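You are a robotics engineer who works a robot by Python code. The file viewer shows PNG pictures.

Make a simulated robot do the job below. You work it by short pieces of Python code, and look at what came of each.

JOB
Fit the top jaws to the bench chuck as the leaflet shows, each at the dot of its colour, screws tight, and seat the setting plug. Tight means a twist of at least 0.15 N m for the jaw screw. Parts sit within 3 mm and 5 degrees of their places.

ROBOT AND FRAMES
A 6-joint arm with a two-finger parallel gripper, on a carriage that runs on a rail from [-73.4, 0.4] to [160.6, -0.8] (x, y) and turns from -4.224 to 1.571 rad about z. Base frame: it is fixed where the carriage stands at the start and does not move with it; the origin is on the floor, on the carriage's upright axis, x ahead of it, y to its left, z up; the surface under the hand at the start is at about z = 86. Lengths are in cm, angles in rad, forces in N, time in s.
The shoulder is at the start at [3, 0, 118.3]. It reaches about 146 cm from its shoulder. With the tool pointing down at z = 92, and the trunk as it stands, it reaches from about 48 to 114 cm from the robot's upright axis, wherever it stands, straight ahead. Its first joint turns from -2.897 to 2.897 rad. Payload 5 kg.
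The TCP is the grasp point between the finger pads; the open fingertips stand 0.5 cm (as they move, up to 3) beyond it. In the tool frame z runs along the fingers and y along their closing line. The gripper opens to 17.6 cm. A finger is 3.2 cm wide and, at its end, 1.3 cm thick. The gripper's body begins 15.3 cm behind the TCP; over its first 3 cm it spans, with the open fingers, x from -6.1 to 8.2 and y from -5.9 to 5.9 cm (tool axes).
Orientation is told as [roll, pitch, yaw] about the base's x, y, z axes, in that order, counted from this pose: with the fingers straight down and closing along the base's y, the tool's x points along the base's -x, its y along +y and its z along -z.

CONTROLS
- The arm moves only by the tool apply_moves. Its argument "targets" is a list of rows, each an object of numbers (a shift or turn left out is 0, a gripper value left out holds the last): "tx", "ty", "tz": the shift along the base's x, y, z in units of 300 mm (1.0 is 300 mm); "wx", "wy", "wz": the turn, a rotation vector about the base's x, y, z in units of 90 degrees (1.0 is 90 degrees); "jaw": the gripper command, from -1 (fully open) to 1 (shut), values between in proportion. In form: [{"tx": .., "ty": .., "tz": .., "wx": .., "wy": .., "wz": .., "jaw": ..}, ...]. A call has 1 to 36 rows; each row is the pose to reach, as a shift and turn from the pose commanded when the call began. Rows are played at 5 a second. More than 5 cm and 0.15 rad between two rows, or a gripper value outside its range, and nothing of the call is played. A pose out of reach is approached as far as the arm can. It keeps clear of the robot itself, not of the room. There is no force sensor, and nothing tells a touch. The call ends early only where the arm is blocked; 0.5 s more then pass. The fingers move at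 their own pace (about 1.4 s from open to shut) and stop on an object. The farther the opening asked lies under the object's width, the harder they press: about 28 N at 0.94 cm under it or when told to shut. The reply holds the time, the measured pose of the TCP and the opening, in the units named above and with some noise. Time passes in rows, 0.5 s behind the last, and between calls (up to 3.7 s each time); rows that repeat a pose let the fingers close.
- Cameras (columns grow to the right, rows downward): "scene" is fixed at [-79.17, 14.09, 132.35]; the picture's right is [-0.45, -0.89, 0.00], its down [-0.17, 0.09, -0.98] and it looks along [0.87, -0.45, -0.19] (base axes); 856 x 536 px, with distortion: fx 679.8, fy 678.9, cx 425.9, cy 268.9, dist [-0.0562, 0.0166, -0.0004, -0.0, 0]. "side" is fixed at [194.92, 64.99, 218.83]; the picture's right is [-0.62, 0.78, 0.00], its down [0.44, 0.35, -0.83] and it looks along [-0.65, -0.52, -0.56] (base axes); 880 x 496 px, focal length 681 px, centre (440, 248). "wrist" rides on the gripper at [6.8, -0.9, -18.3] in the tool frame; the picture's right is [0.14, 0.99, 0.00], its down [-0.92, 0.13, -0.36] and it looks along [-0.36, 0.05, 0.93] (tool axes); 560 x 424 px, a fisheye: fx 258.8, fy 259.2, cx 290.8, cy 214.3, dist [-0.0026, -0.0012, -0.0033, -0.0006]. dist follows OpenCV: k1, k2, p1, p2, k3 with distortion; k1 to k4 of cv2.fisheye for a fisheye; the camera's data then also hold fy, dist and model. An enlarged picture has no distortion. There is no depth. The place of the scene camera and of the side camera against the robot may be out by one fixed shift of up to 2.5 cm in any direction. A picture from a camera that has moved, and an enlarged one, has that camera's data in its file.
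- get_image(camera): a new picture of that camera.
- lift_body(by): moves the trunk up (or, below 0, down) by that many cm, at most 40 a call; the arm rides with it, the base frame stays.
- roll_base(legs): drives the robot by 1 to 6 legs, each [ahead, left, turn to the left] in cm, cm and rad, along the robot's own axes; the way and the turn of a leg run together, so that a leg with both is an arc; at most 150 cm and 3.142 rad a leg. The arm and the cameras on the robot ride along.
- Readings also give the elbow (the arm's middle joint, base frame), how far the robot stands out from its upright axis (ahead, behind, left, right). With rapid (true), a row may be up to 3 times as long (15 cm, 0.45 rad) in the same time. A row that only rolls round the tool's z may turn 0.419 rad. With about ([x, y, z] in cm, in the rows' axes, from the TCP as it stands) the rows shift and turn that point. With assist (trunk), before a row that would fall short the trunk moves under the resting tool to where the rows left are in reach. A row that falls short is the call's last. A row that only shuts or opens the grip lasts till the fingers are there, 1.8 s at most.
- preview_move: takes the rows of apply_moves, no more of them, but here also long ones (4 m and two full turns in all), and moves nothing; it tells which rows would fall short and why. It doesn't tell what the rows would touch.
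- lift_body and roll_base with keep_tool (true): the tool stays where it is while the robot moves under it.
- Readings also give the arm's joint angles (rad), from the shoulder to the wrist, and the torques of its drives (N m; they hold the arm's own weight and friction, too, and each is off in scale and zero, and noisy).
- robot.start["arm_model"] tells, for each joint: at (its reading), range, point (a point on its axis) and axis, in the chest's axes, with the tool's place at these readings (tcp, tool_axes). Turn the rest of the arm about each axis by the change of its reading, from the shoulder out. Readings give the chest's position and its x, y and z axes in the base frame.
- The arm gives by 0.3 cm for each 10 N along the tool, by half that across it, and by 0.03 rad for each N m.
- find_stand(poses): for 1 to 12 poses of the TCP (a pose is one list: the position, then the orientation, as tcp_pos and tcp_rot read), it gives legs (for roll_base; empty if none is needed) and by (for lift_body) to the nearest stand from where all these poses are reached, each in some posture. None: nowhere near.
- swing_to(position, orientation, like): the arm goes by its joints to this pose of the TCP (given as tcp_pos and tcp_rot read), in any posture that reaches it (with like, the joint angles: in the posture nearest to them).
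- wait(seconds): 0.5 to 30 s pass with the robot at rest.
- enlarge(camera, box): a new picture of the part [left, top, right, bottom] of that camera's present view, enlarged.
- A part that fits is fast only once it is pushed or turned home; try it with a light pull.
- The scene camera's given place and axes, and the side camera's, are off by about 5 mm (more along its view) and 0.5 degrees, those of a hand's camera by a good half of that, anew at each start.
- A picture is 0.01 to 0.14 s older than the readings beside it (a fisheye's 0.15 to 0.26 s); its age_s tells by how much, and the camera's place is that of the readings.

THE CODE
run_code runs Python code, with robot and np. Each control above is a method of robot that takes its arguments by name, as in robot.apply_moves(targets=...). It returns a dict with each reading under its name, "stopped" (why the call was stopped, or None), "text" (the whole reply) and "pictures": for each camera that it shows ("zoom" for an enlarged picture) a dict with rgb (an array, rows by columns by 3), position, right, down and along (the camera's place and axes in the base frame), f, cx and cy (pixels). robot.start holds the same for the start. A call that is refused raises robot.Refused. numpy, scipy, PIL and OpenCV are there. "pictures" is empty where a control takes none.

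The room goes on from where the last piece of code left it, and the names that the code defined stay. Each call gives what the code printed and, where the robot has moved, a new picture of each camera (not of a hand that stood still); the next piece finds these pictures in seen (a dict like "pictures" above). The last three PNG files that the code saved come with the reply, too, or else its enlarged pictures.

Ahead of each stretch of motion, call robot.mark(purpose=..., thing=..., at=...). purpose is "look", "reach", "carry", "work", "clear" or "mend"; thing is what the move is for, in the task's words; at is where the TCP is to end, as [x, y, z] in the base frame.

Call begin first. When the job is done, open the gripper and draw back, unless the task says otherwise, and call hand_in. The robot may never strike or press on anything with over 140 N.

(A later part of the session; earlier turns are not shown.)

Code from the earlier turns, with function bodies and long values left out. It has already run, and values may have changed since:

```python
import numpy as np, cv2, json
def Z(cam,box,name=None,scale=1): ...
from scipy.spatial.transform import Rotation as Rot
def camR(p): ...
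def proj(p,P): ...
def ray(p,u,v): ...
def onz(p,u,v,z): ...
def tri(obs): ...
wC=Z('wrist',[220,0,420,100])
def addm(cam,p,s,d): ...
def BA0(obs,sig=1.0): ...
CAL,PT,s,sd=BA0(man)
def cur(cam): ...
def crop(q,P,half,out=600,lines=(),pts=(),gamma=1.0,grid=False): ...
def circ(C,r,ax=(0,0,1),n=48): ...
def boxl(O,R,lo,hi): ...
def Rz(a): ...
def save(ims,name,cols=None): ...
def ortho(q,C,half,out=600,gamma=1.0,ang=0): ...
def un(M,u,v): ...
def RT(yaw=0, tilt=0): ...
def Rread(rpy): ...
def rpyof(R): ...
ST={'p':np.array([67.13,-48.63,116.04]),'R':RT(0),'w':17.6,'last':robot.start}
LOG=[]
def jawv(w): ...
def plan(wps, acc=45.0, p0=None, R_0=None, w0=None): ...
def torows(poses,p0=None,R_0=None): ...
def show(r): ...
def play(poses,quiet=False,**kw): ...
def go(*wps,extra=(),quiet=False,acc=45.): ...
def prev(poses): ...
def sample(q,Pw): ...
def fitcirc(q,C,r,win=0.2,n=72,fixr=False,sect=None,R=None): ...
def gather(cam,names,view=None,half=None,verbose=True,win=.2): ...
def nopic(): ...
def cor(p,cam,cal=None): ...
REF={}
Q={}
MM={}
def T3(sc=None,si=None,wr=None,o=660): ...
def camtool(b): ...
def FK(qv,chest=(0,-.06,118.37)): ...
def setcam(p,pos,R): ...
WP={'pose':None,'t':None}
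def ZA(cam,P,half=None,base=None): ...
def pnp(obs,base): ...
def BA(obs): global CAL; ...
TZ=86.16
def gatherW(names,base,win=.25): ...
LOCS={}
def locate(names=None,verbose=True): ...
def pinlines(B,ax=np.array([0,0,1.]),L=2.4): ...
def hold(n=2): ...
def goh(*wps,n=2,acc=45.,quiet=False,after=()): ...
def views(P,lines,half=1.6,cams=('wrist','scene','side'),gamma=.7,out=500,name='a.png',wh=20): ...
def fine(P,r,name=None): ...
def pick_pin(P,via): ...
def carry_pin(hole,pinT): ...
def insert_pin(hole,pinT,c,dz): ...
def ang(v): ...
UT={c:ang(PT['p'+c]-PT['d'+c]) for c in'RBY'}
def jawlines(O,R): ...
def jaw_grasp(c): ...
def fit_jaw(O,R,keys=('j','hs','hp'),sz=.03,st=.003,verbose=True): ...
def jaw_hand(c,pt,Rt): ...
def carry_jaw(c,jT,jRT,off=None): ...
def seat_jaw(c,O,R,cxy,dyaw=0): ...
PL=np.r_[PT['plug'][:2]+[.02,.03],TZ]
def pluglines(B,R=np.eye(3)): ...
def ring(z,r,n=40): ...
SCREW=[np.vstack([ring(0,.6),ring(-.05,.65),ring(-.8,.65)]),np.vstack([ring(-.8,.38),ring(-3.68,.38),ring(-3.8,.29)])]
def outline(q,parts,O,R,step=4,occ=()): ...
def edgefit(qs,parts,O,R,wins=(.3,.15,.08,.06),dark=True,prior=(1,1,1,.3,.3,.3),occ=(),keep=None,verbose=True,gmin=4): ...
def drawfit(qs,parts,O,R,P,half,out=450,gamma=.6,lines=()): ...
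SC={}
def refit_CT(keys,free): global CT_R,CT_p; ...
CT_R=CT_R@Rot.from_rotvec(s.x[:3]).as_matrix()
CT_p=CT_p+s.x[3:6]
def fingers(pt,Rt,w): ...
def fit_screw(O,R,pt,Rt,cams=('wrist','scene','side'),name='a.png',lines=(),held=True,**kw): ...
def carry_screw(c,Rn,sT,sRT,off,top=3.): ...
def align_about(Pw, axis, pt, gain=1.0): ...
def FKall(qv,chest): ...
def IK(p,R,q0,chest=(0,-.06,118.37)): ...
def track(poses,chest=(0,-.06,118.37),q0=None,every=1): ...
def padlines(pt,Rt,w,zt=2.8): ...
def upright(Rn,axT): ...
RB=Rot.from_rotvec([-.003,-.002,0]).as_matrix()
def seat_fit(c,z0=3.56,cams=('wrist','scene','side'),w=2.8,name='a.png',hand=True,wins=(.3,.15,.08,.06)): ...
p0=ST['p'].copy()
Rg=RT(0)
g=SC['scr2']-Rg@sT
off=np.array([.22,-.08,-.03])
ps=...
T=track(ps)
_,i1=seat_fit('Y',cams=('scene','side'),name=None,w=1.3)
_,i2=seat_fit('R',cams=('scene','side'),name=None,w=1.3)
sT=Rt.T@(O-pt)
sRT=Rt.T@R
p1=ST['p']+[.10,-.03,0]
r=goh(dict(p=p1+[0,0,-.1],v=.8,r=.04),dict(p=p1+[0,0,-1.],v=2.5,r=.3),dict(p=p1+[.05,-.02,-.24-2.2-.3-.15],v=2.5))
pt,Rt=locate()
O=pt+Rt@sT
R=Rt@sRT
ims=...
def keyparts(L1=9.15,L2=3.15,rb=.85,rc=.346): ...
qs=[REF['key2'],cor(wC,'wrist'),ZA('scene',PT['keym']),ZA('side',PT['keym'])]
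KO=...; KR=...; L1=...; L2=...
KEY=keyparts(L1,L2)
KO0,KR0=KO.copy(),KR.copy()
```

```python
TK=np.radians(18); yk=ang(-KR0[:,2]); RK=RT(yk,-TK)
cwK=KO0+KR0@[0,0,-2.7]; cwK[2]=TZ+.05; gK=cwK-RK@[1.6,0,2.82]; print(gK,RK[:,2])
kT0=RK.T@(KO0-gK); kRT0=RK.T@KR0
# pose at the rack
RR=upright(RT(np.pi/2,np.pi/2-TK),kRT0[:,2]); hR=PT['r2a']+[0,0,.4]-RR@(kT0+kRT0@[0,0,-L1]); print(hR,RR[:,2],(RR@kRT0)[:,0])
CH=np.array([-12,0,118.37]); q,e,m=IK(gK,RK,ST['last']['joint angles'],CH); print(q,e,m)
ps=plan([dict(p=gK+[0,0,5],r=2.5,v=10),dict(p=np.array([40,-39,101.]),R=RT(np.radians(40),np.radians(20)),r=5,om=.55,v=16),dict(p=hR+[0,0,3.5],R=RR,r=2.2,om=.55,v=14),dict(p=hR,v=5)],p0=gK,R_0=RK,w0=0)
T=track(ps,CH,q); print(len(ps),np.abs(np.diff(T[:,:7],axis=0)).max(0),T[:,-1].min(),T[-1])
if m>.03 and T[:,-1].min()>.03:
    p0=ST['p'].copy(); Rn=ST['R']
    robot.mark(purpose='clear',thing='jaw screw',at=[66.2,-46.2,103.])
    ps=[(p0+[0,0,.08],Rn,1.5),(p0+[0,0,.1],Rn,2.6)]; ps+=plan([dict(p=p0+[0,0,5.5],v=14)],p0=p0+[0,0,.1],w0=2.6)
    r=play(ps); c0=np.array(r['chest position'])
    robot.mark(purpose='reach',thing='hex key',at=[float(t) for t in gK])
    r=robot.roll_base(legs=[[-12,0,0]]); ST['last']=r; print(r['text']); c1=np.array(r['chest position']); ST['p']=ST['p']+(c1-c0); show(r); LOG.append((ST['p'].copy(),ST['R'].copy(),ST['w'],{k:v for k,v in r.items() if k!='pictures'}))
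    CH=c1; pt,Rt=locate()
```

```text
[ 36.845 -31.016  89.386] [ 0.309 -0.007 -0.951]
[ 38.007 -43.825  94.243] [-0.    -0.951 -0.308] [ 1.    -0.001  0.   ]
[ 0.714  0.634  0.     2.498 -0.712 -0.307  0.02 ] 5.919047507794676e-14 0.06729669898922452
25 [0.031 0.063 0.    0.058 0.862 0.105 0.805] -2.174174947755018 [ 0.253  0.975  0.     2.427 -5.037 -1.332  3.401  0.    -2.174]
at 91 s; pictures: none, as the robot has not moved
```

```python
def jplan(Qs,w,rad=.45,vmax=20.,om=.62,qd=1.0,acc=2.2,vend=None):
    # smooth path through joint waypoints -> rows
    Qs=[np.array(q,float) for q in Qs]; D=[]; n=len(Qs)-1
    for i in range(n):
        t0=rad if i>0 else 0; t1=1-rad if i<n-1 else 1
        for t in np.linspace(t0,t1,25,endpoint=(i==n-1)): D.append(Qs[i]+(Qs[i+1]-Qs[i])*t)
        if i<n-1:
            a=Qs[i]+(Qs[i+1]-Qs[i])*t1; c=Qs[i+1]+(Qs[i+2]-Qs[i+1])*rad
            for s in np.linspace(0,1,40,endpoint=False): D.append((1-s)**2*a+2*s*(1-s)*Qs[i+1]+s*s*c)
    F=[FKall(q,CH)[:2] for q in D]
    dt=np.array([max(np.linalg.norm(b[0]-a[0])/vmax,Rot.from_matrix(b[1]@a[1].T).magnitude()/om,np.abs(y-x).max()/qd,1e-6) for a,b,x,y in zip(F[:-1],F[1:],D[:-1],D[1:])])
    S=np.r_[0,np.cumsum(dt)]; v=np.minimum(1,np.minimum(np.sqrt(2*acc*S),np.sqrt(2*(vend or acc)*(S[-1]-S))))
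    T=np.r_[0,np.cumsum(2*dt/np.maximum(v[:-1]+v[1:],1e-6))]; N=int(np.ceil(T[-1]/.2)); D=np.array(D)
    qq=np.array([[np.interp(t,T,D[:,j]) for j in range(7)] for t in np.linspace(0,T[-1],N+1)[1:]])
    return [FKall(q,CH)[:2]+(w,) for q in qq],qq
p0=ST['p'].copy(); Rn=ST['R']
robot.mark(purpose='clear',thing='jaw screw',at=[66.2,-46.2,103.])
ps=[(p0+[0,0,.08],Rn,1.5),(p0+[0,0,.1],Rn,2.6)]; ps+=plan([dict(p=p0+[0,0,5.5],v=14)],p0=p0+[0,0,.1],w0=2.6)
r=play(ps); c0=np.array(r['chest position'])
robot.mark(purpose='reach',thing='hex key',at=[float(t) for t in gK])
r=robot.roll_base(legs=[[-12,0,0]]); ST['last']=r; print(r['text']); c1=np.array(r['chest position']); ST['p']=ST['p']+(c1-c0); show(r); LOG.append((ST['p'].copy(),ST['R'].copy(),ST['w'],{k:v for k,v in r.items() if k!='pictures'}))
CH=c1; pt,Rt=locate(); print(FKall(r['joint angles'],CH)[0])
```

```text
t 92.8 tcp [ 66.08 -46.11 103.42] d [0.164 0.068 0.037] rot [0.031, -0.001, -0.531] e [-0.001 -0.002 -0.001] w 2.59 stop None 
  q [0.646, 0.642, 0.0, 1.738, 0.045, 0.764, -0.148] tau [3.13, -42.3, -4.51, -14.23, 0.0, -0.4, 0.45]
t: 94.4
tcp_pos: [54.26, -46.15, 103.31]
tcp_rot: [0.031, 0.0, -0.531]
grip_width: 2.59
joint angles: [0.646, 0.642, 0.0, 1.738, 0.045, 0.766, -0.15]
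joint torques: [4.35, -42.36, -4.94, -16.49, -0.03, -0.66, 0.96]
elbow: [25.36, -25.44, 167.53]
trunk travel left (down, up): [-15.0, 20.0]
robot x, y, heading: [-11.64, 0.06, 0.0]
stands out: [195.4, 84.7, 31.7, 54.2]
chest position: [-11.72, -0.02, 118.24]
chest axes: [[1.0, 0.0, -0.0001], [0.0, 1.0, 0.0], [0.0001, 0.0, 1.0]]
t 94.4 tcp [ 54.26 -46.15 103.31] d [ 0.064 -0.012  0.057] rot [0.031, 0.0, -0.531] e [-0.    -0.002 -0.001] w 2.59 stop None 
  q [0.646, 0.642, 0.0, 1.738, 0.045, 0.766, -0.15] tau [4.35, -42.36, -4.94, -16.49, -0.03, -0.66, 0.96]
loc ['bR', 'r2a', 'r2b', 'blk', 'PY', 'JR', 'PR'] e 0.48 dx [ 0.205  0.187 -0.021] [3.339 0.822 1.173] 
  tool [ 54.405 -46.091 103.345] -cmd [0.209 0.047 0.092] rot-cmd(mrad) [ 1.398 -7.52   0.805]
[ 54.259 -46.197 103.347]
at 94 s; pictures: scene, wrist, side, 658_zoom.png, 659_zoom.png, 660_zoom.png
```

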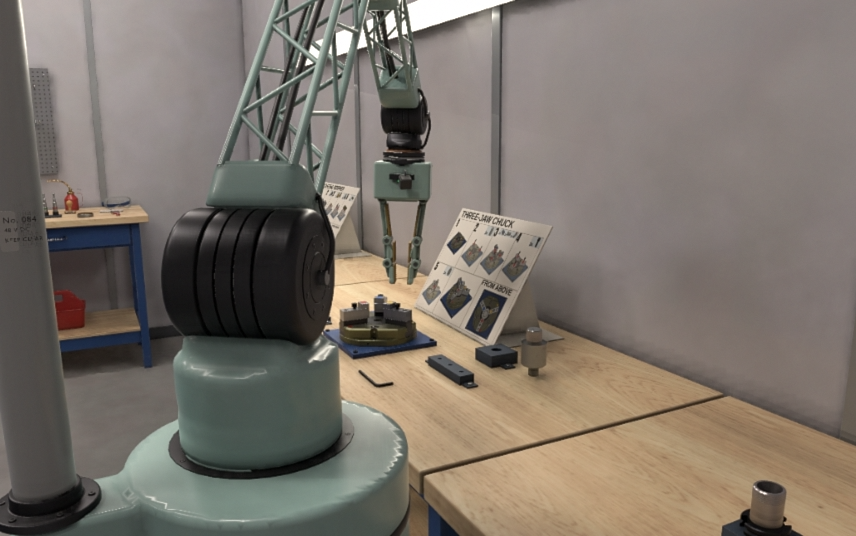

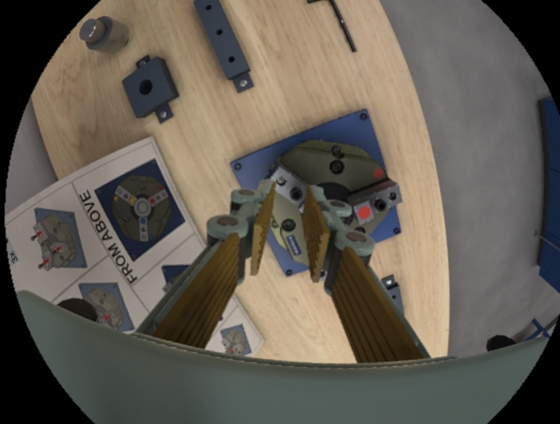

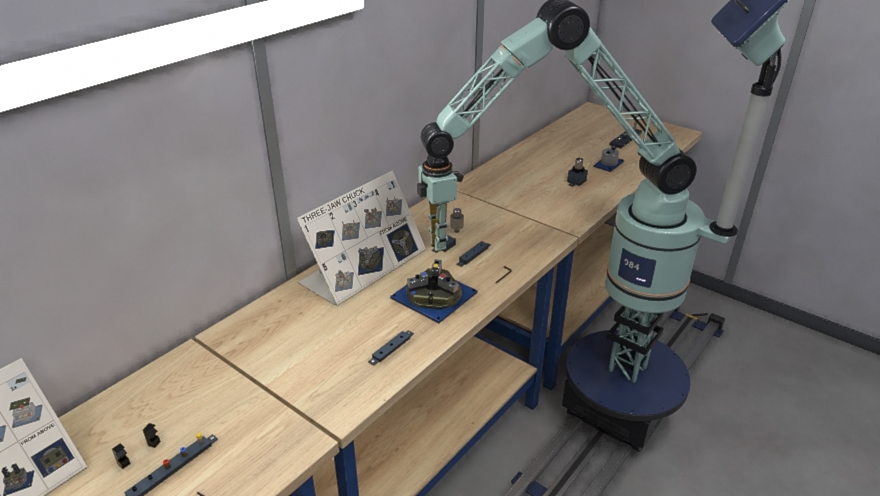

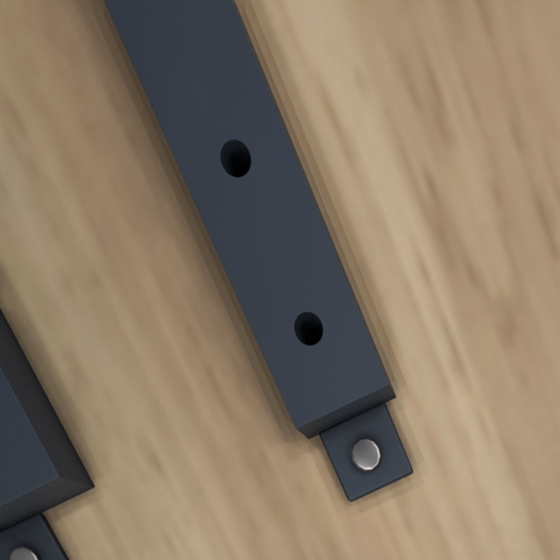

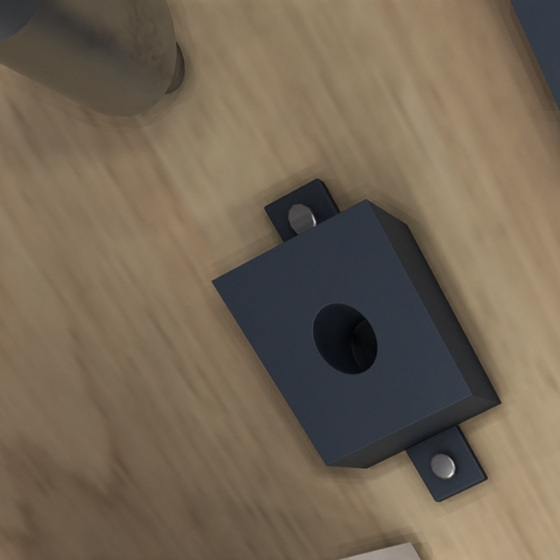

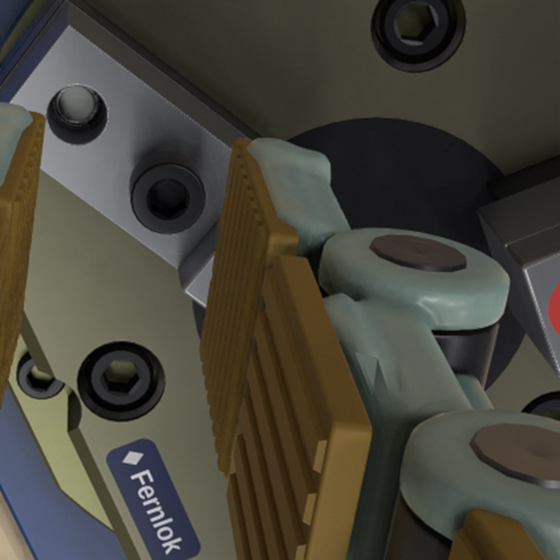

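```python
OFF=np.array([.2,.0,.05])
def qnow(): return IK(ST['p'],ST['R'],ST['last']['joint angles'],CH)[0]
qK=np.array([0.714,0.634,0.,2.498,-0.712,-0.307,0.02])
hv=gK-OFF+[0,0,1.2]
q1,e1,m1=IK(hv+[0,0,5],RK,qK,CH); q2,e2,m2=IK(hv,RK,qK,CH); print(q1,q2,m1,m2)
ps,qq=jplan([qnow(),q1,q2],2.6,vend=.9)
print(np.array([np.r_[p+R@[0,0,2.8],q[4:]] for (p,R,w),q in zip(ps,qq)]))
pr=robot.preview_move(targets=torows(ps)); print(pr['text'])
if 'every row is in reach' in pr['text']:
    r=play(ps+[ps[-1]]*2); pt,Rt=locate()
    views(cwK+[0,0,1.2],padlines(pt,Rt,2.6,2.78),half=4,out=640,wh=45);
```

```text
[ 0.72   0.501  0.     2.49  -1.14  -0.221  0.456] [ 0.72   0.606  0.     2.504 -0.766 -0.291  0.071] 0.07583630015688492 0.06129669982370389
[[ 53.559 -46.503 100.111   0.018   0.744  -0.134]
 [ 51.605 -47.721  99.163  -0.059   0.68   -0.095]
 [ 48.481 -49.371  97.742  -0.202   0.56   -0.022]
 [ 45.406 -50.04   96.309  -0.39    0.404   0.074]
 [ 43.221 -48.631  95.065  -0.582   0.244   0.172]
 [ 41.711 -45.374  93.986  -0.748   0.102   0.254]
 [ 40.6   -41.715  93.161  -0.861  -0.004   0.306]
 [ 39.566 -37.953  92.498  -0.944  -0.093   0.339]
 [ 38.59  -34.37   91.93   -0.998  -0.169   0.35 ]
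 [ 37.809 -31.46   91.259  -1.007  -0.232   0.326]
 [ 37.655 -30.824  89.827  -0.911  -0.264   0.22 ]
 [ 37.603 -30.91   88.747  -0.831  -0.279   0.137]
 [ 37.538 -30.998  88.094  -0.783  -0.288   0.087]
 [ 37.51  -31.034  87.873  -0.766  -0.291   0.071]]
every row is in reach
t 98.0 tcp [ 36.63 -31.    90.5 ] d [-0.015  0.016 -0.036] rot [0.003, -0.311, -0.022] e [0.003 0.003 0.   ] w 2.59 stop None 
  q [0.721, 0.606, 0.0, 2.499, -0.794, -0.284, 0.099] tau [2.72, -31.46, -5.33, -2.6, 0.61, -1.27, 0.77]
loc ['r2a', 'r2b', 'r2c'] e 0.41 dx [ 0.039 -0.08  -0.031] [ 0.237  1.756 -1.461] 
  tool [ 36.912 -31.097  90.645] -cmd [ 0.268 -0.081  0.109] rot-cmd(mrad) [10.057  0.2    0.634]
at 98 s; pictures: scene, wrist, side, a.png
```

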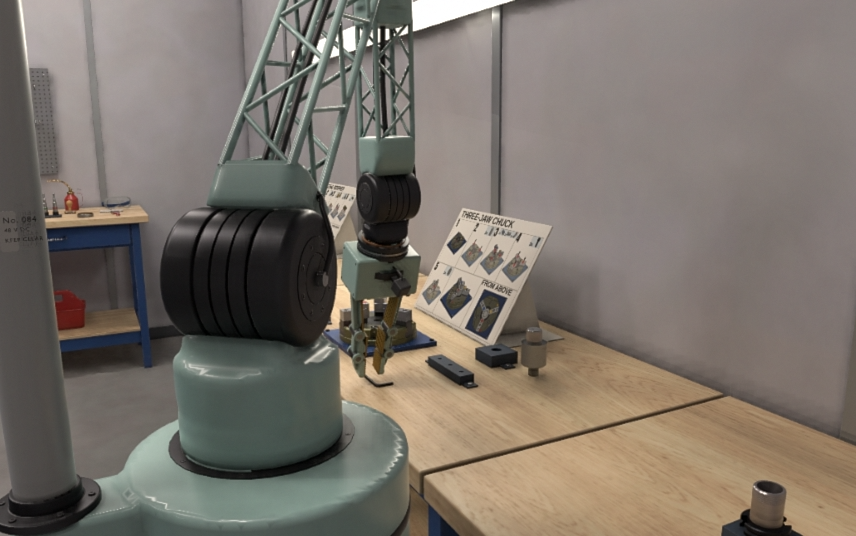

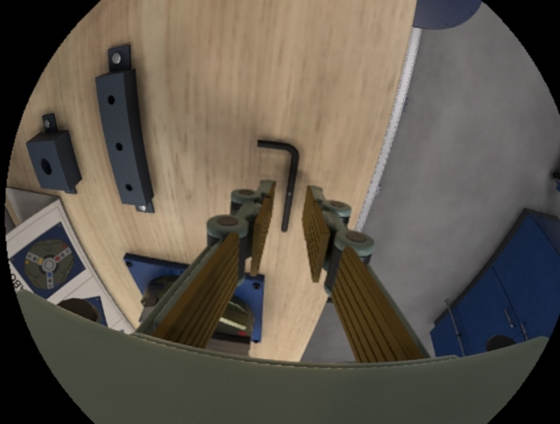

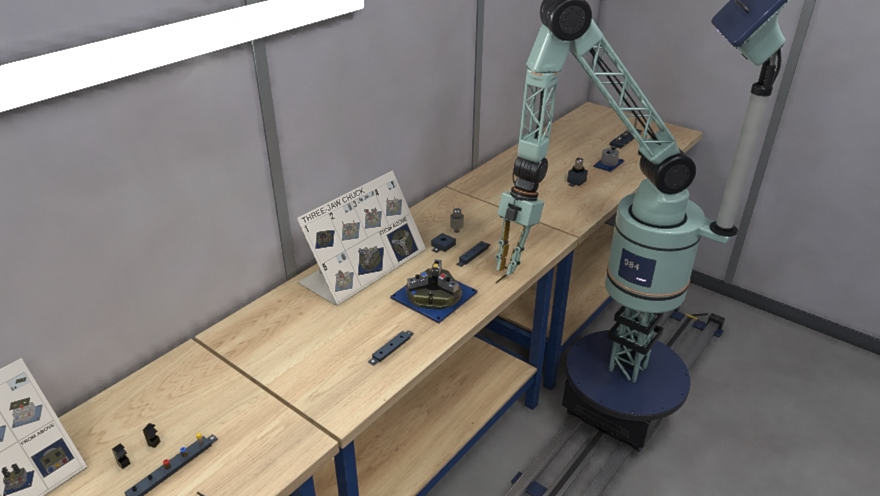

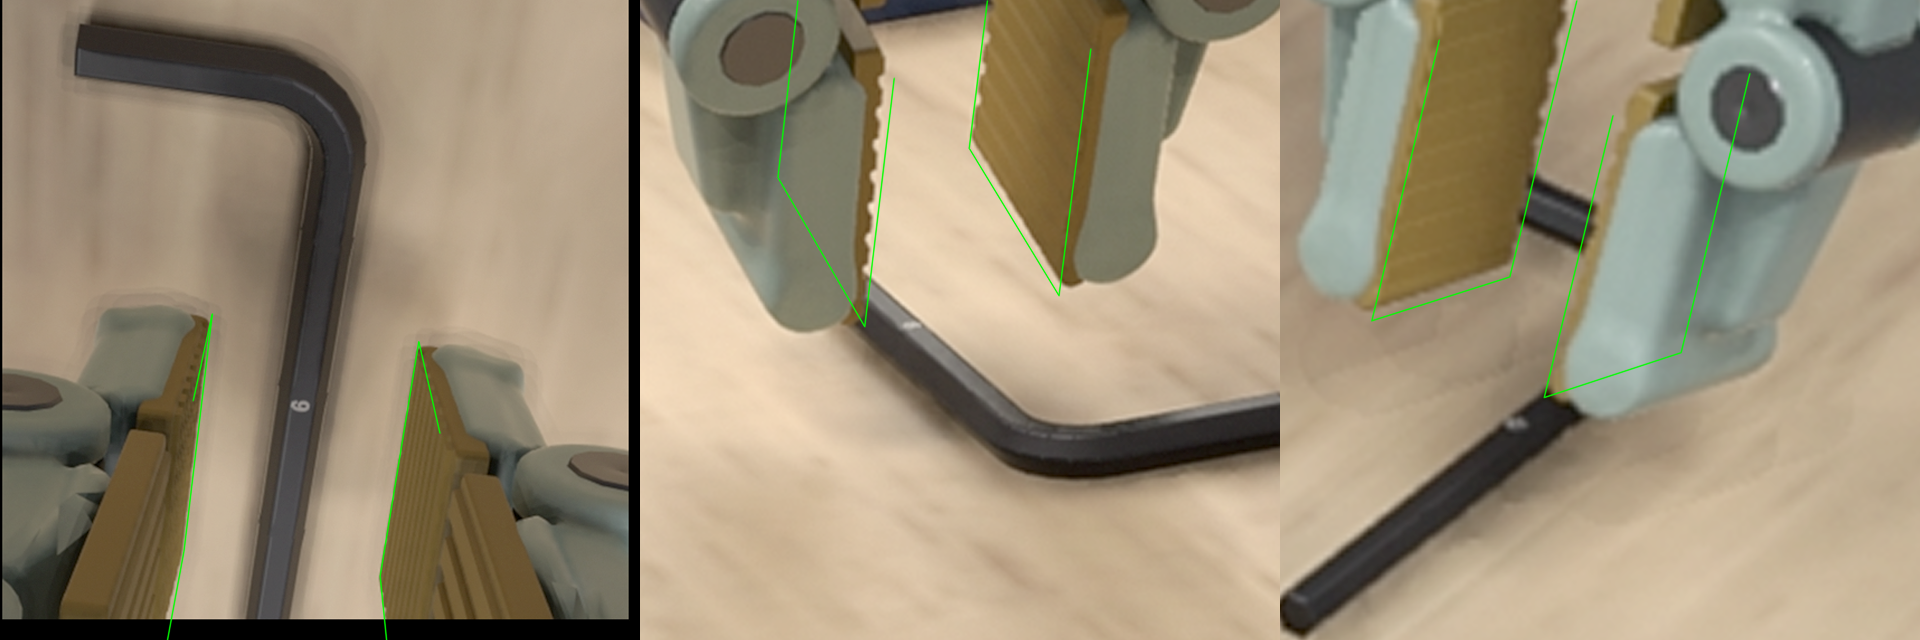

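```python
qw=ZA('wrist',KO0+KR0@[1,0,-4],half=55)
Oa,Ra=edgefit([qw],KEY,KO0,KR0,wins=(.2,.1,.06),prior=(.3,.3,.3,.01,.01,.01),occ=fingers(pt,Rt,2.6))
ptk=pt-(Oa-KO0); print(ptk,pt)
ptm=np.r_[ptk[:2],(ptk[2]+pt[2])/2]
t=ST['p']+(gK-ptm)+[0,0,-.02]; Rn=Rot.from_rotvec([-.006,0,0]).as_matrix()@ST['R']
ps=plan([dict(p=t,R=Rn,v=3)]); r=play(ps+[(ps[-1][0],ps[-1][1],0.)]*2)
pt,Rt=locate()
def fit_key(O,R,pt,Rt,w=.65,cams=('wrist','scene','side'),name='a.png',zc=-4.5,half=6,lines=(),wh=55,**kw):
    P=O+R@[.6,0,zc]; qs=[ZA(c,P,half=wh if c=='wrist' else None) for c in cams]
    O,R=edgefit(qs,KEY,O,R,occ=fingers(pt,Rt,w) if w else (),**kw)
    if name: save(drawfit(qs,KEY,O,R,P,half,out=640,lines=lines),name)
    return O,R
O,R=fit_key(KO0,KR0,pt,Rt,wins=(.2,.1,.06),prior=(.3,.3,.1,.1,.05,.05)); kT=Rt.T@(O-pt); kRT=Rt.T@R; print(kT,kRT,kT0)
```

```text
fit d [ 0.052 -0.053 -0.072] rot(deg) [1.087 5.85  0.439] n [264] med 0.59
[ 36.86  -31.044  90.717] [ 36.912 -31.097  90.645]
t 99.8 tcp [ 36.51 -31.03  89.47] d [-0.119 -0.042  0.248] rot [-0.007, -0.313, -0.019] e [-0.001  0.001  0.   ] w 0.0 stop None 
  q [0.716, 0.628, 0.0, 2.508, -0.682, -0.309, -0.012] tau [3.02, -29.17, -6.45, -1.42, 0.03, -0.99, 0.76]
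loc ['r2b', 'r2c'] e -1.00 dx [0. 0. 0.] [0. 0. 0.] 
  tool [ 36.741 -31.035  89.375] -cmd [ 0.111 -0.047  0.153] rot-cmd(mrad) [ 3.496 -0.303  0.127]
fit d [-0.214 -0.026  0.078] rot(deg) [-0.954  1.673 -0.924] n [134, 101, 62] med 0.67
[ 4.165 -0.002  1.617] [[ 0.011 -0.336  0.942]
 [-1.     0.013  0.016]
 [-0.018 -0.942 -0.336]] [4.087 0.    1.738]
at 100 s; pictures: scene, wrist, side, a.png
```

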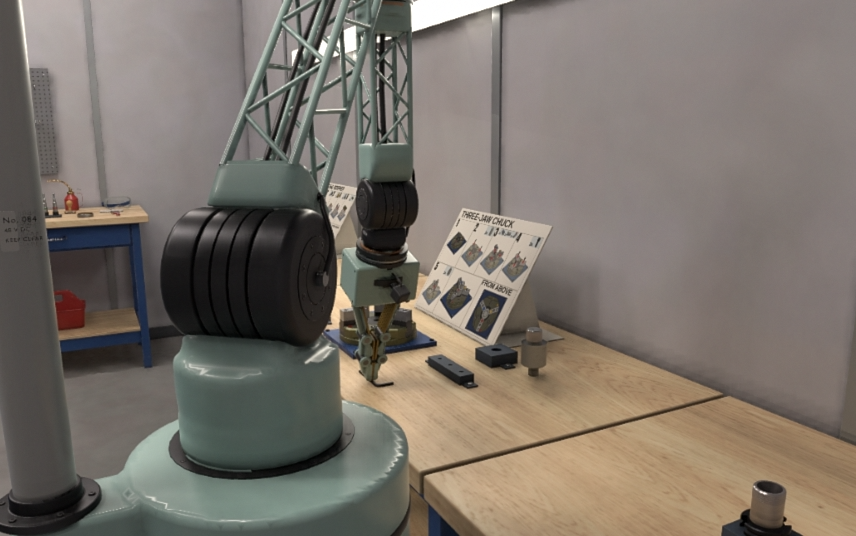

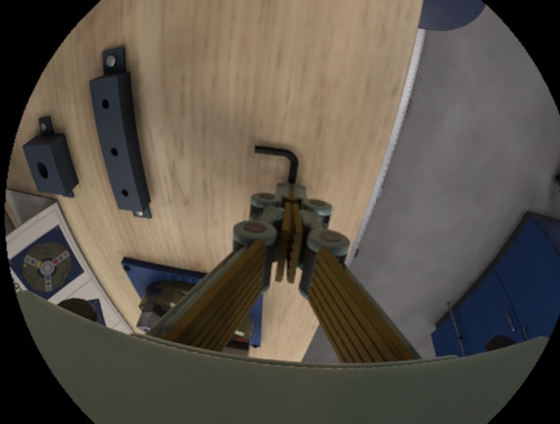

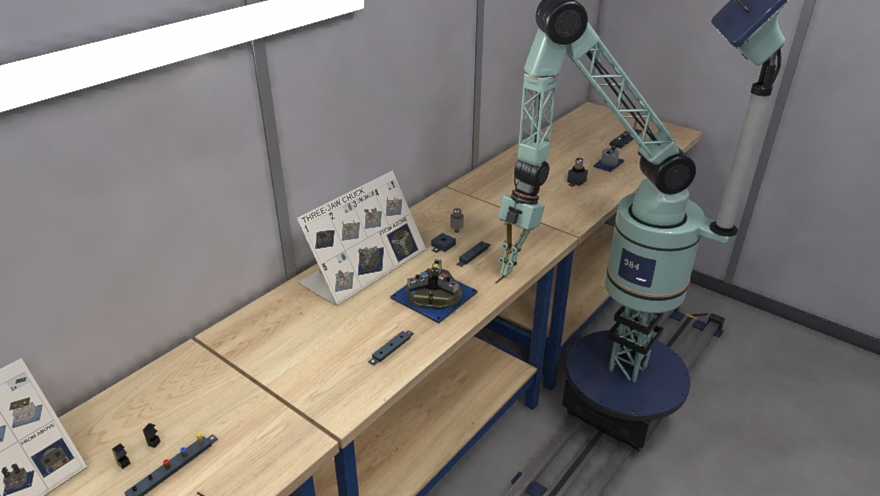

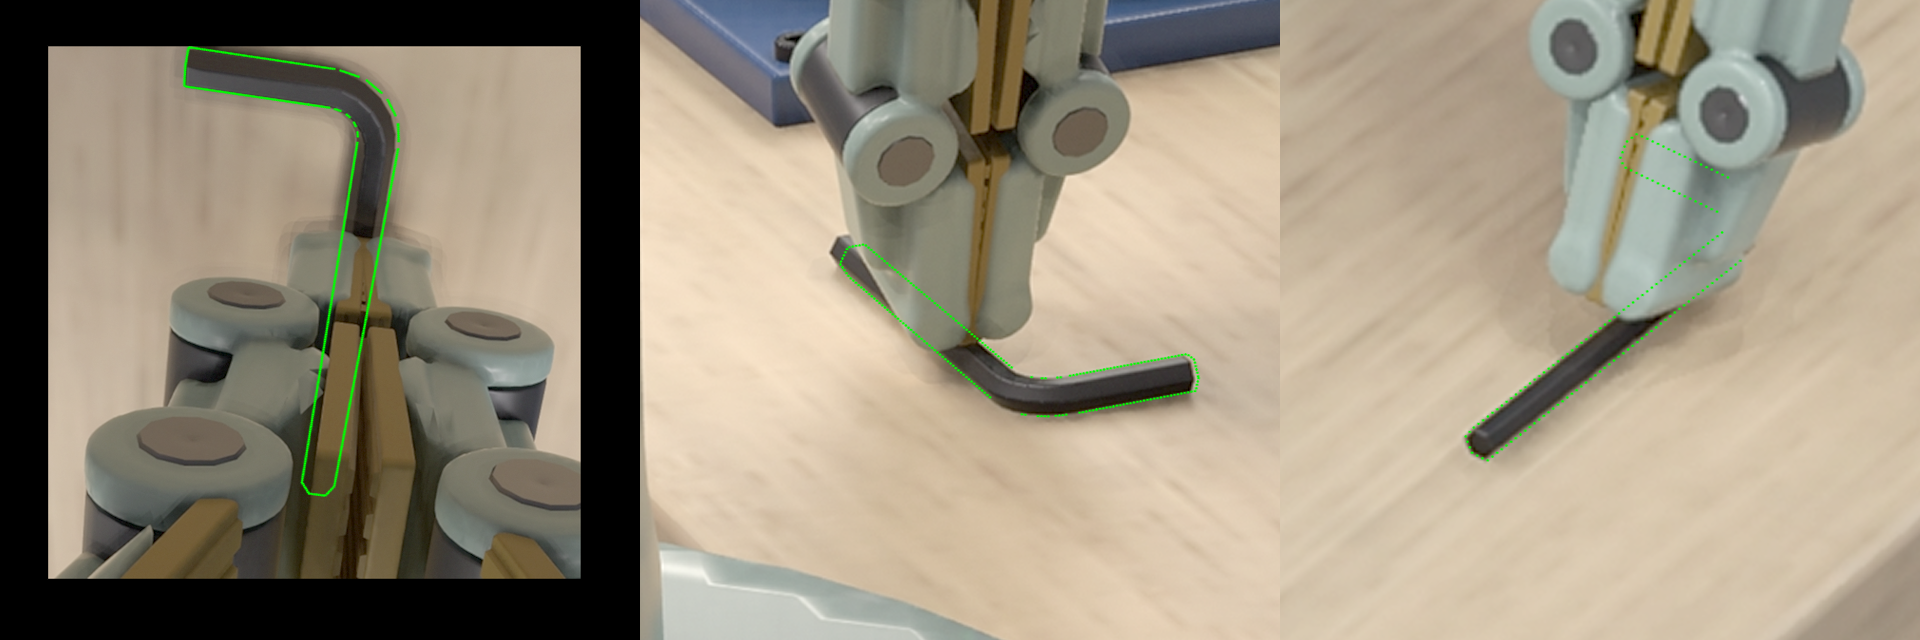

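```python
Qh=dict(Q); MMh=dict(MM); pth,Rth=LOCS[sorted(LOCS)[-2]]['pos'],LOCS[sorted(LOCS)[-2]]['R']
Rth=Rth.T@CT_R; pth=pth-Rth@CT_p
print('FK now',FKall(r['joint angles'],CH)[0],'cmd',ST['p'])
def disc(q,pt,Rt,guess,rad=.47):
    Rd=Rt@np.array([[0,0,1],[1,0,0],[0,1,0]],float)
    f=fitcirc(q,pt+Rt@guess,rad,win=.3,R=Rd); return f
# knuckle discs facing the scene and wrist cameras
qw=ZA('wrist',pt+Rt@[1.7,0,-1.3],half=50); qs_=ZA('scene',pt+Rt@[1.7,0,-1.3])
im=[crop(qw,pt+Rt@[1.7,0,-1.3],3.5,700),crop(qs_,pt+Rt@[1.7,0,0],3.5,700)]; Mw=None
for sg in(1,-1):
    g=np.array([1.75,sg*1.65,-1.6]); fw=disc(qw,pt,Rt,g); fs=disc(qs_,pt,Rt,g)
    X,e=tri([(qw,)+tuple(proj(qw,fw[0])[0]),(qs_,)+tuple(proj(qs_,fs[0])[0])]); print(sg,X,Rt.T@(X-pt),e,fw[1:],fs[1:],Rt.T@(fw[0]-pt))
    fh=disc(Qh['scene'],pth,Rth,g+[0,sg*1.3,.4]); print('  hover',fh[0],Rth.T@(fh[0]-pth),fh[1:], 'now scene',fs[0],Rt.T@(fs[0]-pt))
O,R=fit_key(KO0,KR0,pt,Rt,w=0.01,cams=('scene','side'),name='b.png',wins=(.2,.1,.06),prior=(.3,.3,.1,.05,.05,.05)); print(O,R[:,2])
save(im,'a.png')
```

```text
FK now [ 36.667 -31.047  89.471] cmd [ 36.629 -30.988  89.222]
1 [ 34.675 -29.243  90.387] [ 1.685  1.746 -1.617] [0.02669910176217031, 0.026699101762172505] (np.float64(0.4098601566760258), 0.014182021978371703) (np.float64(0.23979122845237158), 0.012714253542450545) [ 1.75   1.727 -1.883]
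  hover [ 34.721 -27.867  91.962] [ 1.75   3.197 -1.919] (np.float64(1.036019580452294), 0.012121378863837684) now scene [ 34.604 -29.24   90.397] [ 1.75   1.748 -1.649]
-1 [ 34.637 -32.639  90.381] [ 1.658 -1.65  -1.592] [0.004643466870916046, 0.004643466870908563] (np.float64(0.41052951493047857), 0.012562307161226062) (np.float64(0.21781016240765683), 0.0092579941127931) [ 1.75  -1.631 -1.896]
  hover [ 34.83  -34.06   91.174] [ 1.75  -3.    -1.156] (np.float64(0.22171406406369384), 0.011235109947032612) now scene [ 34.529 -32.598  90.419] [ 1.75  -1.611 -1.663]
fit d [-0.001 -0.058  0.004] rot(deg) [-0.261 -0.041  0.035] n [105, 61] med 0.37
[ 33.494 -31.003  86.475] [-1.     0.021 -0.002]
at 100 s; pictures: b.png, a.png
```

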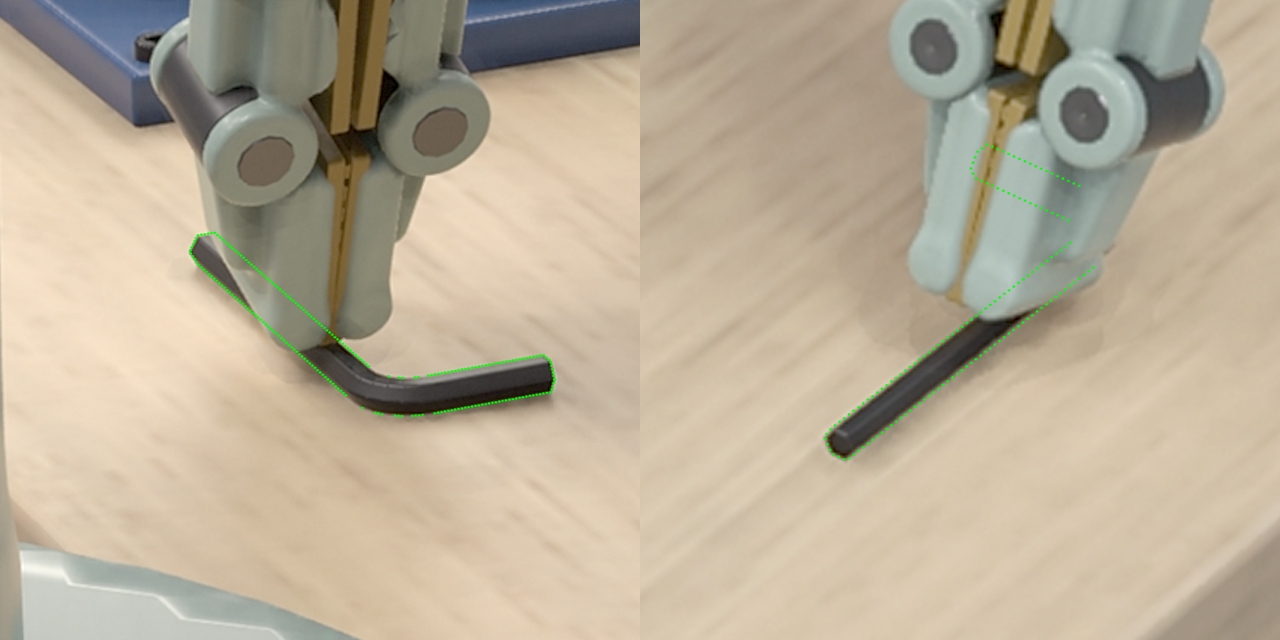

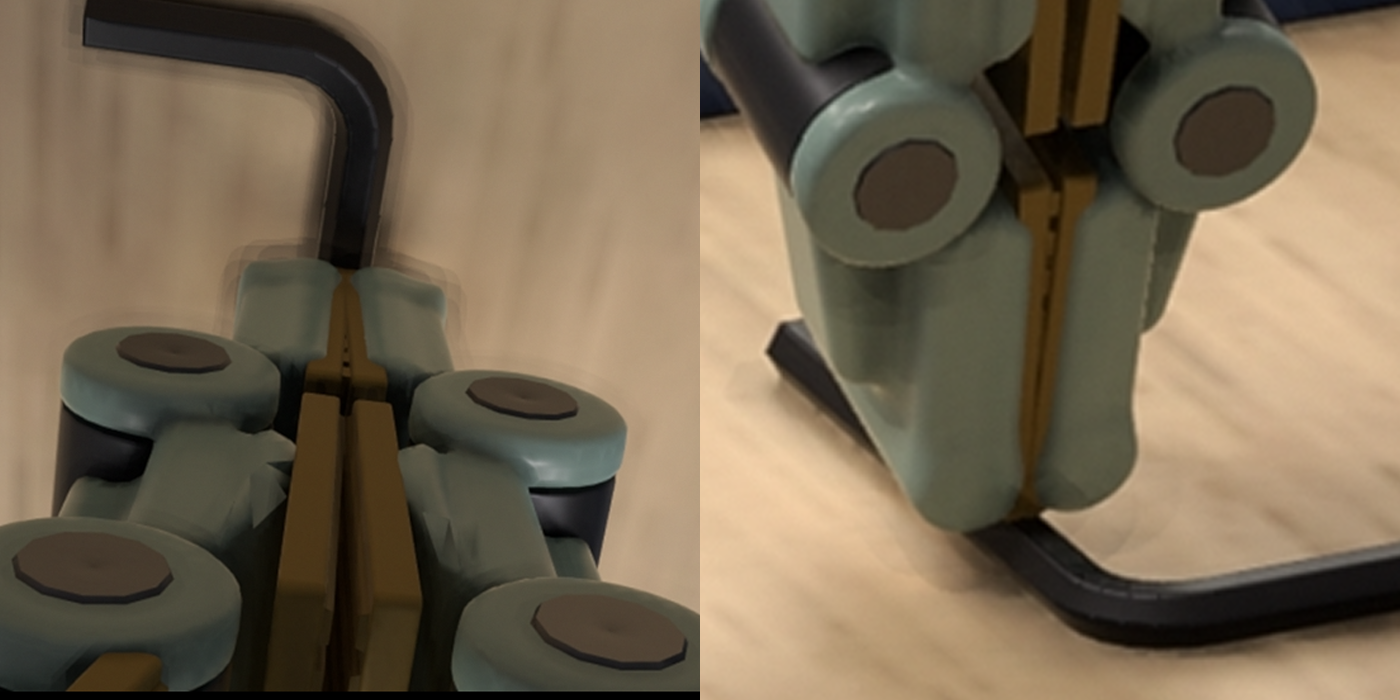

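```python
def ext(w): return 2.93-8*(1-np.sqrt(1-((w-6.2)/16)**2))
print([round(ext(w),2) for w in(0,.65,1.2,1.4,2.4,2.6,3,17.6)])
KO1,KR1=O.copy(),R.copy()
TK=np.radians(10); RK=Rot.from_rotvec([-.006,0,0]).as_matrix()@RT(yk,-TK)
p0=ST['p'].copy(); t=np.array([35.8+1.6*np.cos(TK)-2.43*np.sin(TK)-.2,-31.05,88.86])
robot.mark(purpose='mend',thing='hex key',at=[float(v) for v in t])
ps=[(p0+[0,0,.35],ST['R'],0.),(p0+[0,0,.6],ST['R'],1.5)]
ps+=plan([dict(p=t+[0,0,.9],R=RK,r=.3,v=3,om=.2),dict(p=t+[0,0,.06],v=2)],p0=ps[-1][0],w0=1.5)
T=track(ps,CH); print(T[:,4:7],T[:,-1].min())
ps+=[(t+[0,0,.06],RK,1.5),(t+[0,0,.03],RK,.9),(t,RK,.25),(t,RK,.25),(t,RK,.25)]
pr=robot.preview_move(targets=torows(ps)); print(pr['text'])
if 'every row is in reach' in pr['text']:
    r=play(ps); print('FK',FKall(r['joint angles'],CH)[0]); pt,Rt=locate()
    O,R=fit_key(KO1,KR1,pt,Rt,cams=('scene','side'),name='b.png',wins=(.2,.1,.06),prior=(.3,.3,.1,.1,.1,.1)); print(O,R)
    views(KO1+KR1@[0,0,-2.5],[],half=2.5,out=600,wh=30);
```

```text
[np.float64(2.3), np.float64(2.43), np.float64(2.53), np.float64(2.56), np.float64(2.7), np.float64(2.72), np.float64(2.77), np.float64(0.54)]
[[-0.69  -0.309 -0.006]
 [-0.701 -0.305  0.006]
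 [-0.738 -0.259  0.057]
 [-0.804 -0.207  0.14 ]
 [-0.916 -0.157  0.267]
 [-1.101 -0.114  0.467]
 [-1.074 -0.112  0.44 ]
 [-1.024 -0.116  0.391]] 0.05649354547674523
every row is in reach
t 103.8 tcp [ 36.68 -31.02  88.93] d [-0.074  0.03   0.07 ] rot [-0.004, -0.175, -0.017] e [ 0.002 -0.     0.003] w 0.77 stop None 
  q [0.66, 0.627, 0.0, 2.431, -1.031, -0.119, 0.394] tau [4.34, -32.49, -4.63, -2.41, 0.23, -0.78, 0.9]
FK [ 36.769 -31.034  88.925]
loc ['r2a', 'r2b', 'r2c'] e 0.18 dx [0.111 0.026 0.089] [0.557 0.032 0.662] 
  tool [ 36.949 -31.098  89.074] -cmd [ 0.195 -0.048  0.214] rot-cmd(mrad) [ 6.102 -3.436  2.468]
fit d [0.027 0.008 0.078] rot(deg) [ 1.986  0.278 -0.257] n [97, 52] med 0.44
[ 33.521 -30.995  86.553] [[-0.025  0.003 -1.   ]
 [-0.999 -0.031  0.025]
 [-0.031  1.     0.004]]
at 104 s; pictures: scene, wrist, side, b.png, a.png
```

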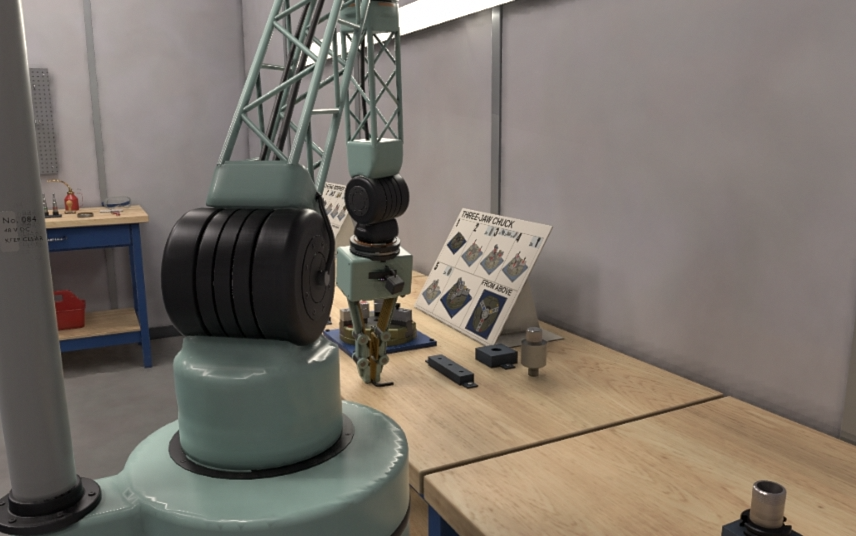

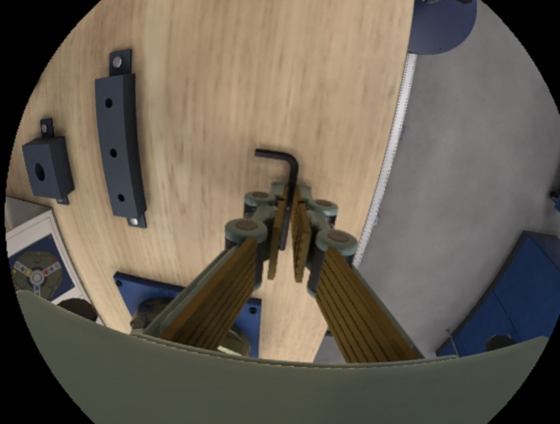

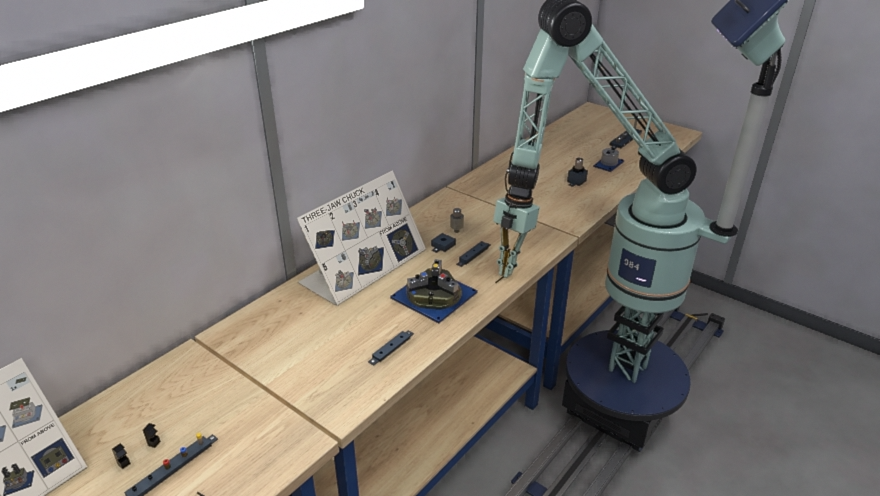

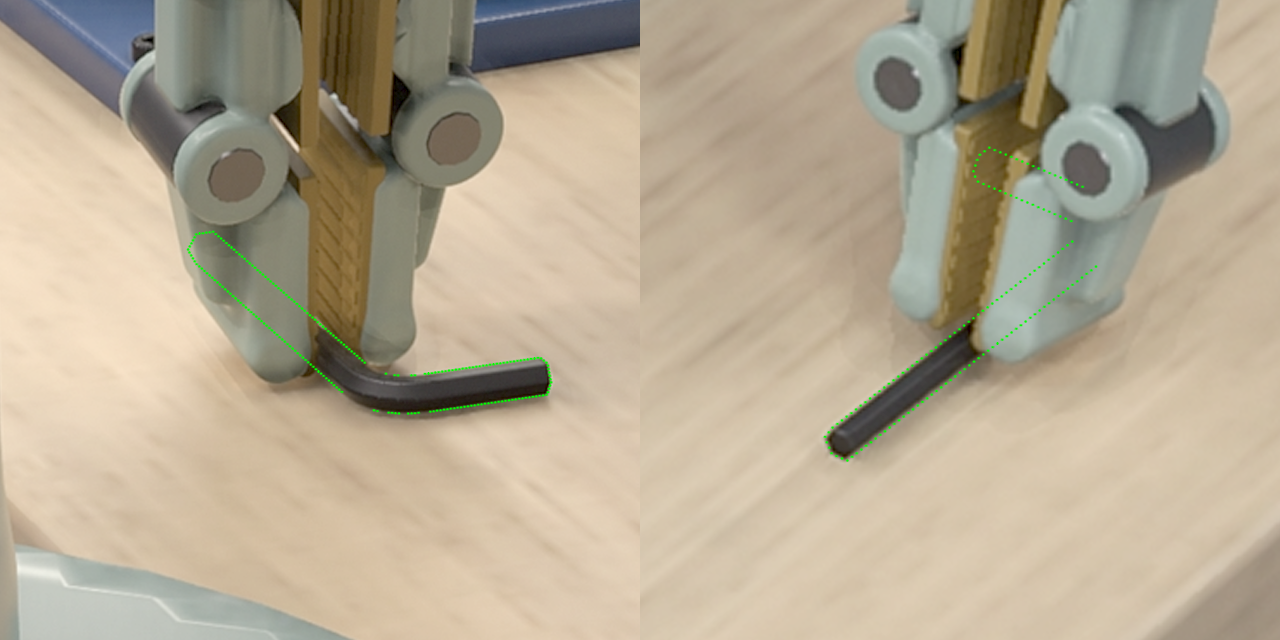

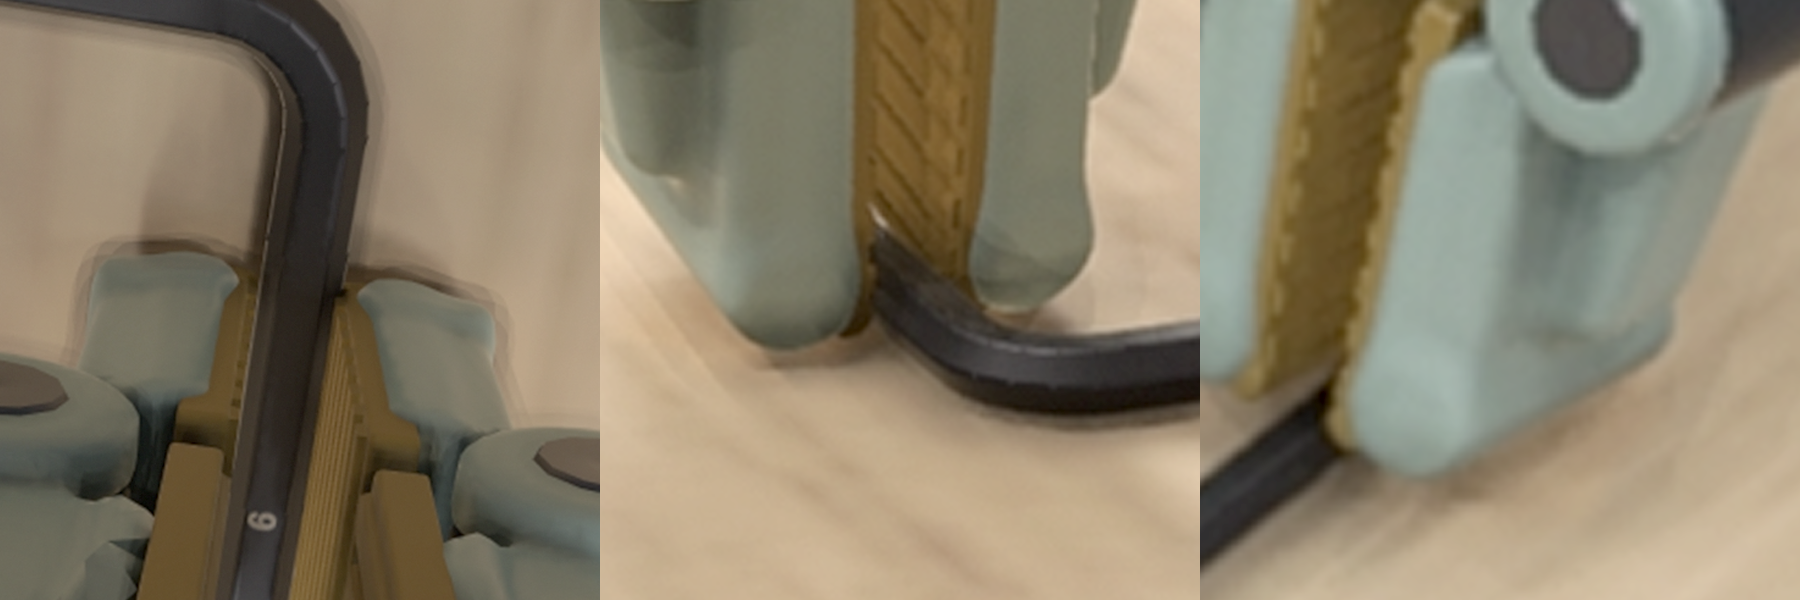

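```python
O,R=fit_key(O,R,pt,Rt,name=None,wins=(.15,.08,.06),prior=(.1,.1,.1,.05,.02,.02)); kT=Rt.T@(O-pt); kRT=Rt.T@R; print(kT,kRT)
BODY=np.array([[x,y,z] for x in(-6.1,8.2) for y in(-5.9,5.9) for z in(-15.3,-24)]+[[x,y,-33.3] for x in(-6.5,6.5) for y in(-6.5,6.5)])
tipK=kT+kRT@[0,0,-L1]
RR=upright(RT(np.radians(85),np.pi/2-TK),kRT[:,2]); hR=PT['r2a']+[0,0,.4]-RR@tipK; print(hR,RR[:,2],(RR@kRT)[:,0])
print('body at full depth',(hR-[0,0,1.9]+BODY@RR.T)[[0,1,2,3,8,9]])
offR=np.array([.22,-.15,.12])
qR=np.array([0.253,0.975,0.,2.427,-1.85,1.4,0.26])
qa,ea,ma=IK(hR-offR+[0,0,5],RR,qR,CH); qb,eb,mb=IK(hR-offR,RR,qR,CH); qu,eu,mu=IK(ST['p']+[0,0,9],ST['R'],qnow(),CH); print(qu,qa,qb,mu,ma,mb)
qu[4:7]=qnow()[4:7]*.5+qu[4:7]*.5
ps,qq=jplan([qnow(),qu,qa,qb],.25,rad=.4,vend=.9,om=.55)
print(np.array([np.r_[p+R_@tipK,p+R_@[0,0,2.5],(p+BODY@R_.T)[:,2].min(),q[4:]] for (p,R_,w),q in zip(ps,qq)]))
pr=robot.preview_move(targets=torows(ps)); print(len(ps),pr['text'])
```

```text
fit d [-0.012 -0.015  0.007] rot(deg) [ 0.038  0.208 -0.153] n [166, 98, 54] med 0.47
[3.833 0.024 1.866] [[ 0.015 -0.184  0.983]
 [-0.999 -0.032  0.009]
 [ 0.03  -0.982 -0.185]]
[ 38.222 -44.205  94.173] [-0.087 -0.979 -0.185] [ 0.993 -0.119  0.   ]
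body at full depth [[ 45.479 -28.615  89.051]
 [ 46.238 -20.098  90.658]
 [ 33.724 -27.587  89.157]
 [ 34.483 -19.07   90.763]
 [ 47.65  -10.972  91.977]
 [ 34.7    -9.84   92.093]]
[ 0.658  0.457  0.     2.401 -2.521 -0.171  1.898] [ 0.226  0.952  0.     2.382 -1.741  1.415  0.185] [ 0.226  1.047  0.     2.351 -1.751  1.426  0.248] 0.1646943390579021 0.18326006155560304 0.21453955765481103
[[ 42.767 -31.326  86.847  37.518 -31.158  86.945 102.909  -1.057  -0.118   0.424]
 [ 43.67  -31.542  88.604  38.42  -31.381  88.578 104.244  -1.181  -0.122   0.549]
 [ 44.818 -31.816  91.273  39.571 -31.667  91.081 106.326  -1.37   -0.129   0.739]
 [ 45.372 -32.215  93.46   40.126 -32.15   93.213 108.186  -1.564  -0.116   0.923]
 [ 44.541 -33.242  92.748  39.294 -33.475  92.796 107.93   -1.662  -0.034   0.97 ]
 [ 43.69  -34.334  91.583  38.475 -34.839  91.957 107.233  -1.705   0.05    0.962]
 [ 42.86  -35.447  90.424  37.713 -36.203  91.146 106.529  -1.73    0.133   0.937]
 [ 42.044 -36.553  89.364  37.    -37.536  90.45  105.647  -1.744   0.216   0.902]
 [ 41.236 -37.637  88.435  36.333 -38.818  89.902 104.039  -1.753   0.298   0.861]
 [ 40.433 -38.686  87.657  35.708 -40.035  89.514 102.528  -1.757   0.379   0.817]
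 [ 39.637 -39.694  87.037  35.128 -41.175  89.288 101.134  -1.758   0.46    0.77 ]
 [ 38.87  -40.66   86.591  34.614 -42.238  89.235  99.876  -1.756   0.539   0.721]
 [ 38.181 -41.594  86.343  34.212 -43.23   89.369  98.776  -1.755   0.618   0.673]
 [ 37.584 -42.486  86.287  33.931 -44.141  89.679  97.835  -1.754   0.696   0.625]
 [ 37.09  -43.326  86.415  33.78  -44.959  90.152  97.049  -1.752   0.774   0.578]
 [ 36.707 -44.104  86.714  33.762 -45.674  90.77   96.413  -1.751   0.851   0.53 ]
 [ 36.442 -44.806  87.163  33.881 -46.271  91.508  95.909  -1.75    0.928   0.483]
 [ 36.302 -45.42   87.746  34.14  -46.74   92.347  95.528  -1.749   1.005   0.437]
 [ 36.292 -45.932  88.447  34.537 -47.066  93.266  95.257  -1.747   1.082   0.391]
 [ 36.415 -46.327  89.244  35.072 -47.237  94.239  95.078  -1.746   1.159   0.345]
 [ 36.675 -46.59   90.103  35.743 -47.24   95.231  94.963  -1.745   1.236   0.3  ]
 [ 37.053 -46.704  90.931  36.507 -47.075  96.142  94.864  -1.744   1.31    0.259]
 [ 37.461 -46.688  91.523  37.226 -46.806  96.769  94.696  -1.744   1.371   0.226]
 [ 37.838 -46.602  91.418  37.834 -46.518  96.67   93.914  -1.745   1.419   0.209]
 [ 37.832 -46.599  89.708  37.829 -46.514  94.96   92.198  -1.748   1.423   0.23 ]
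 [ 37.801 -46.592  88.684  37.798 -46.506  93.936  91.175  -1.75    1.425   0.243]
 [ 37.787 -46.588  88.34   37.784 -46.502  93.591  90.831  -1.751   1.426   0.248]]
27 every row is in reach
at 104 s; pictures: scene, wrist, side, 708_zoom.png, 709_zoom.png, 710_zoom.png
```

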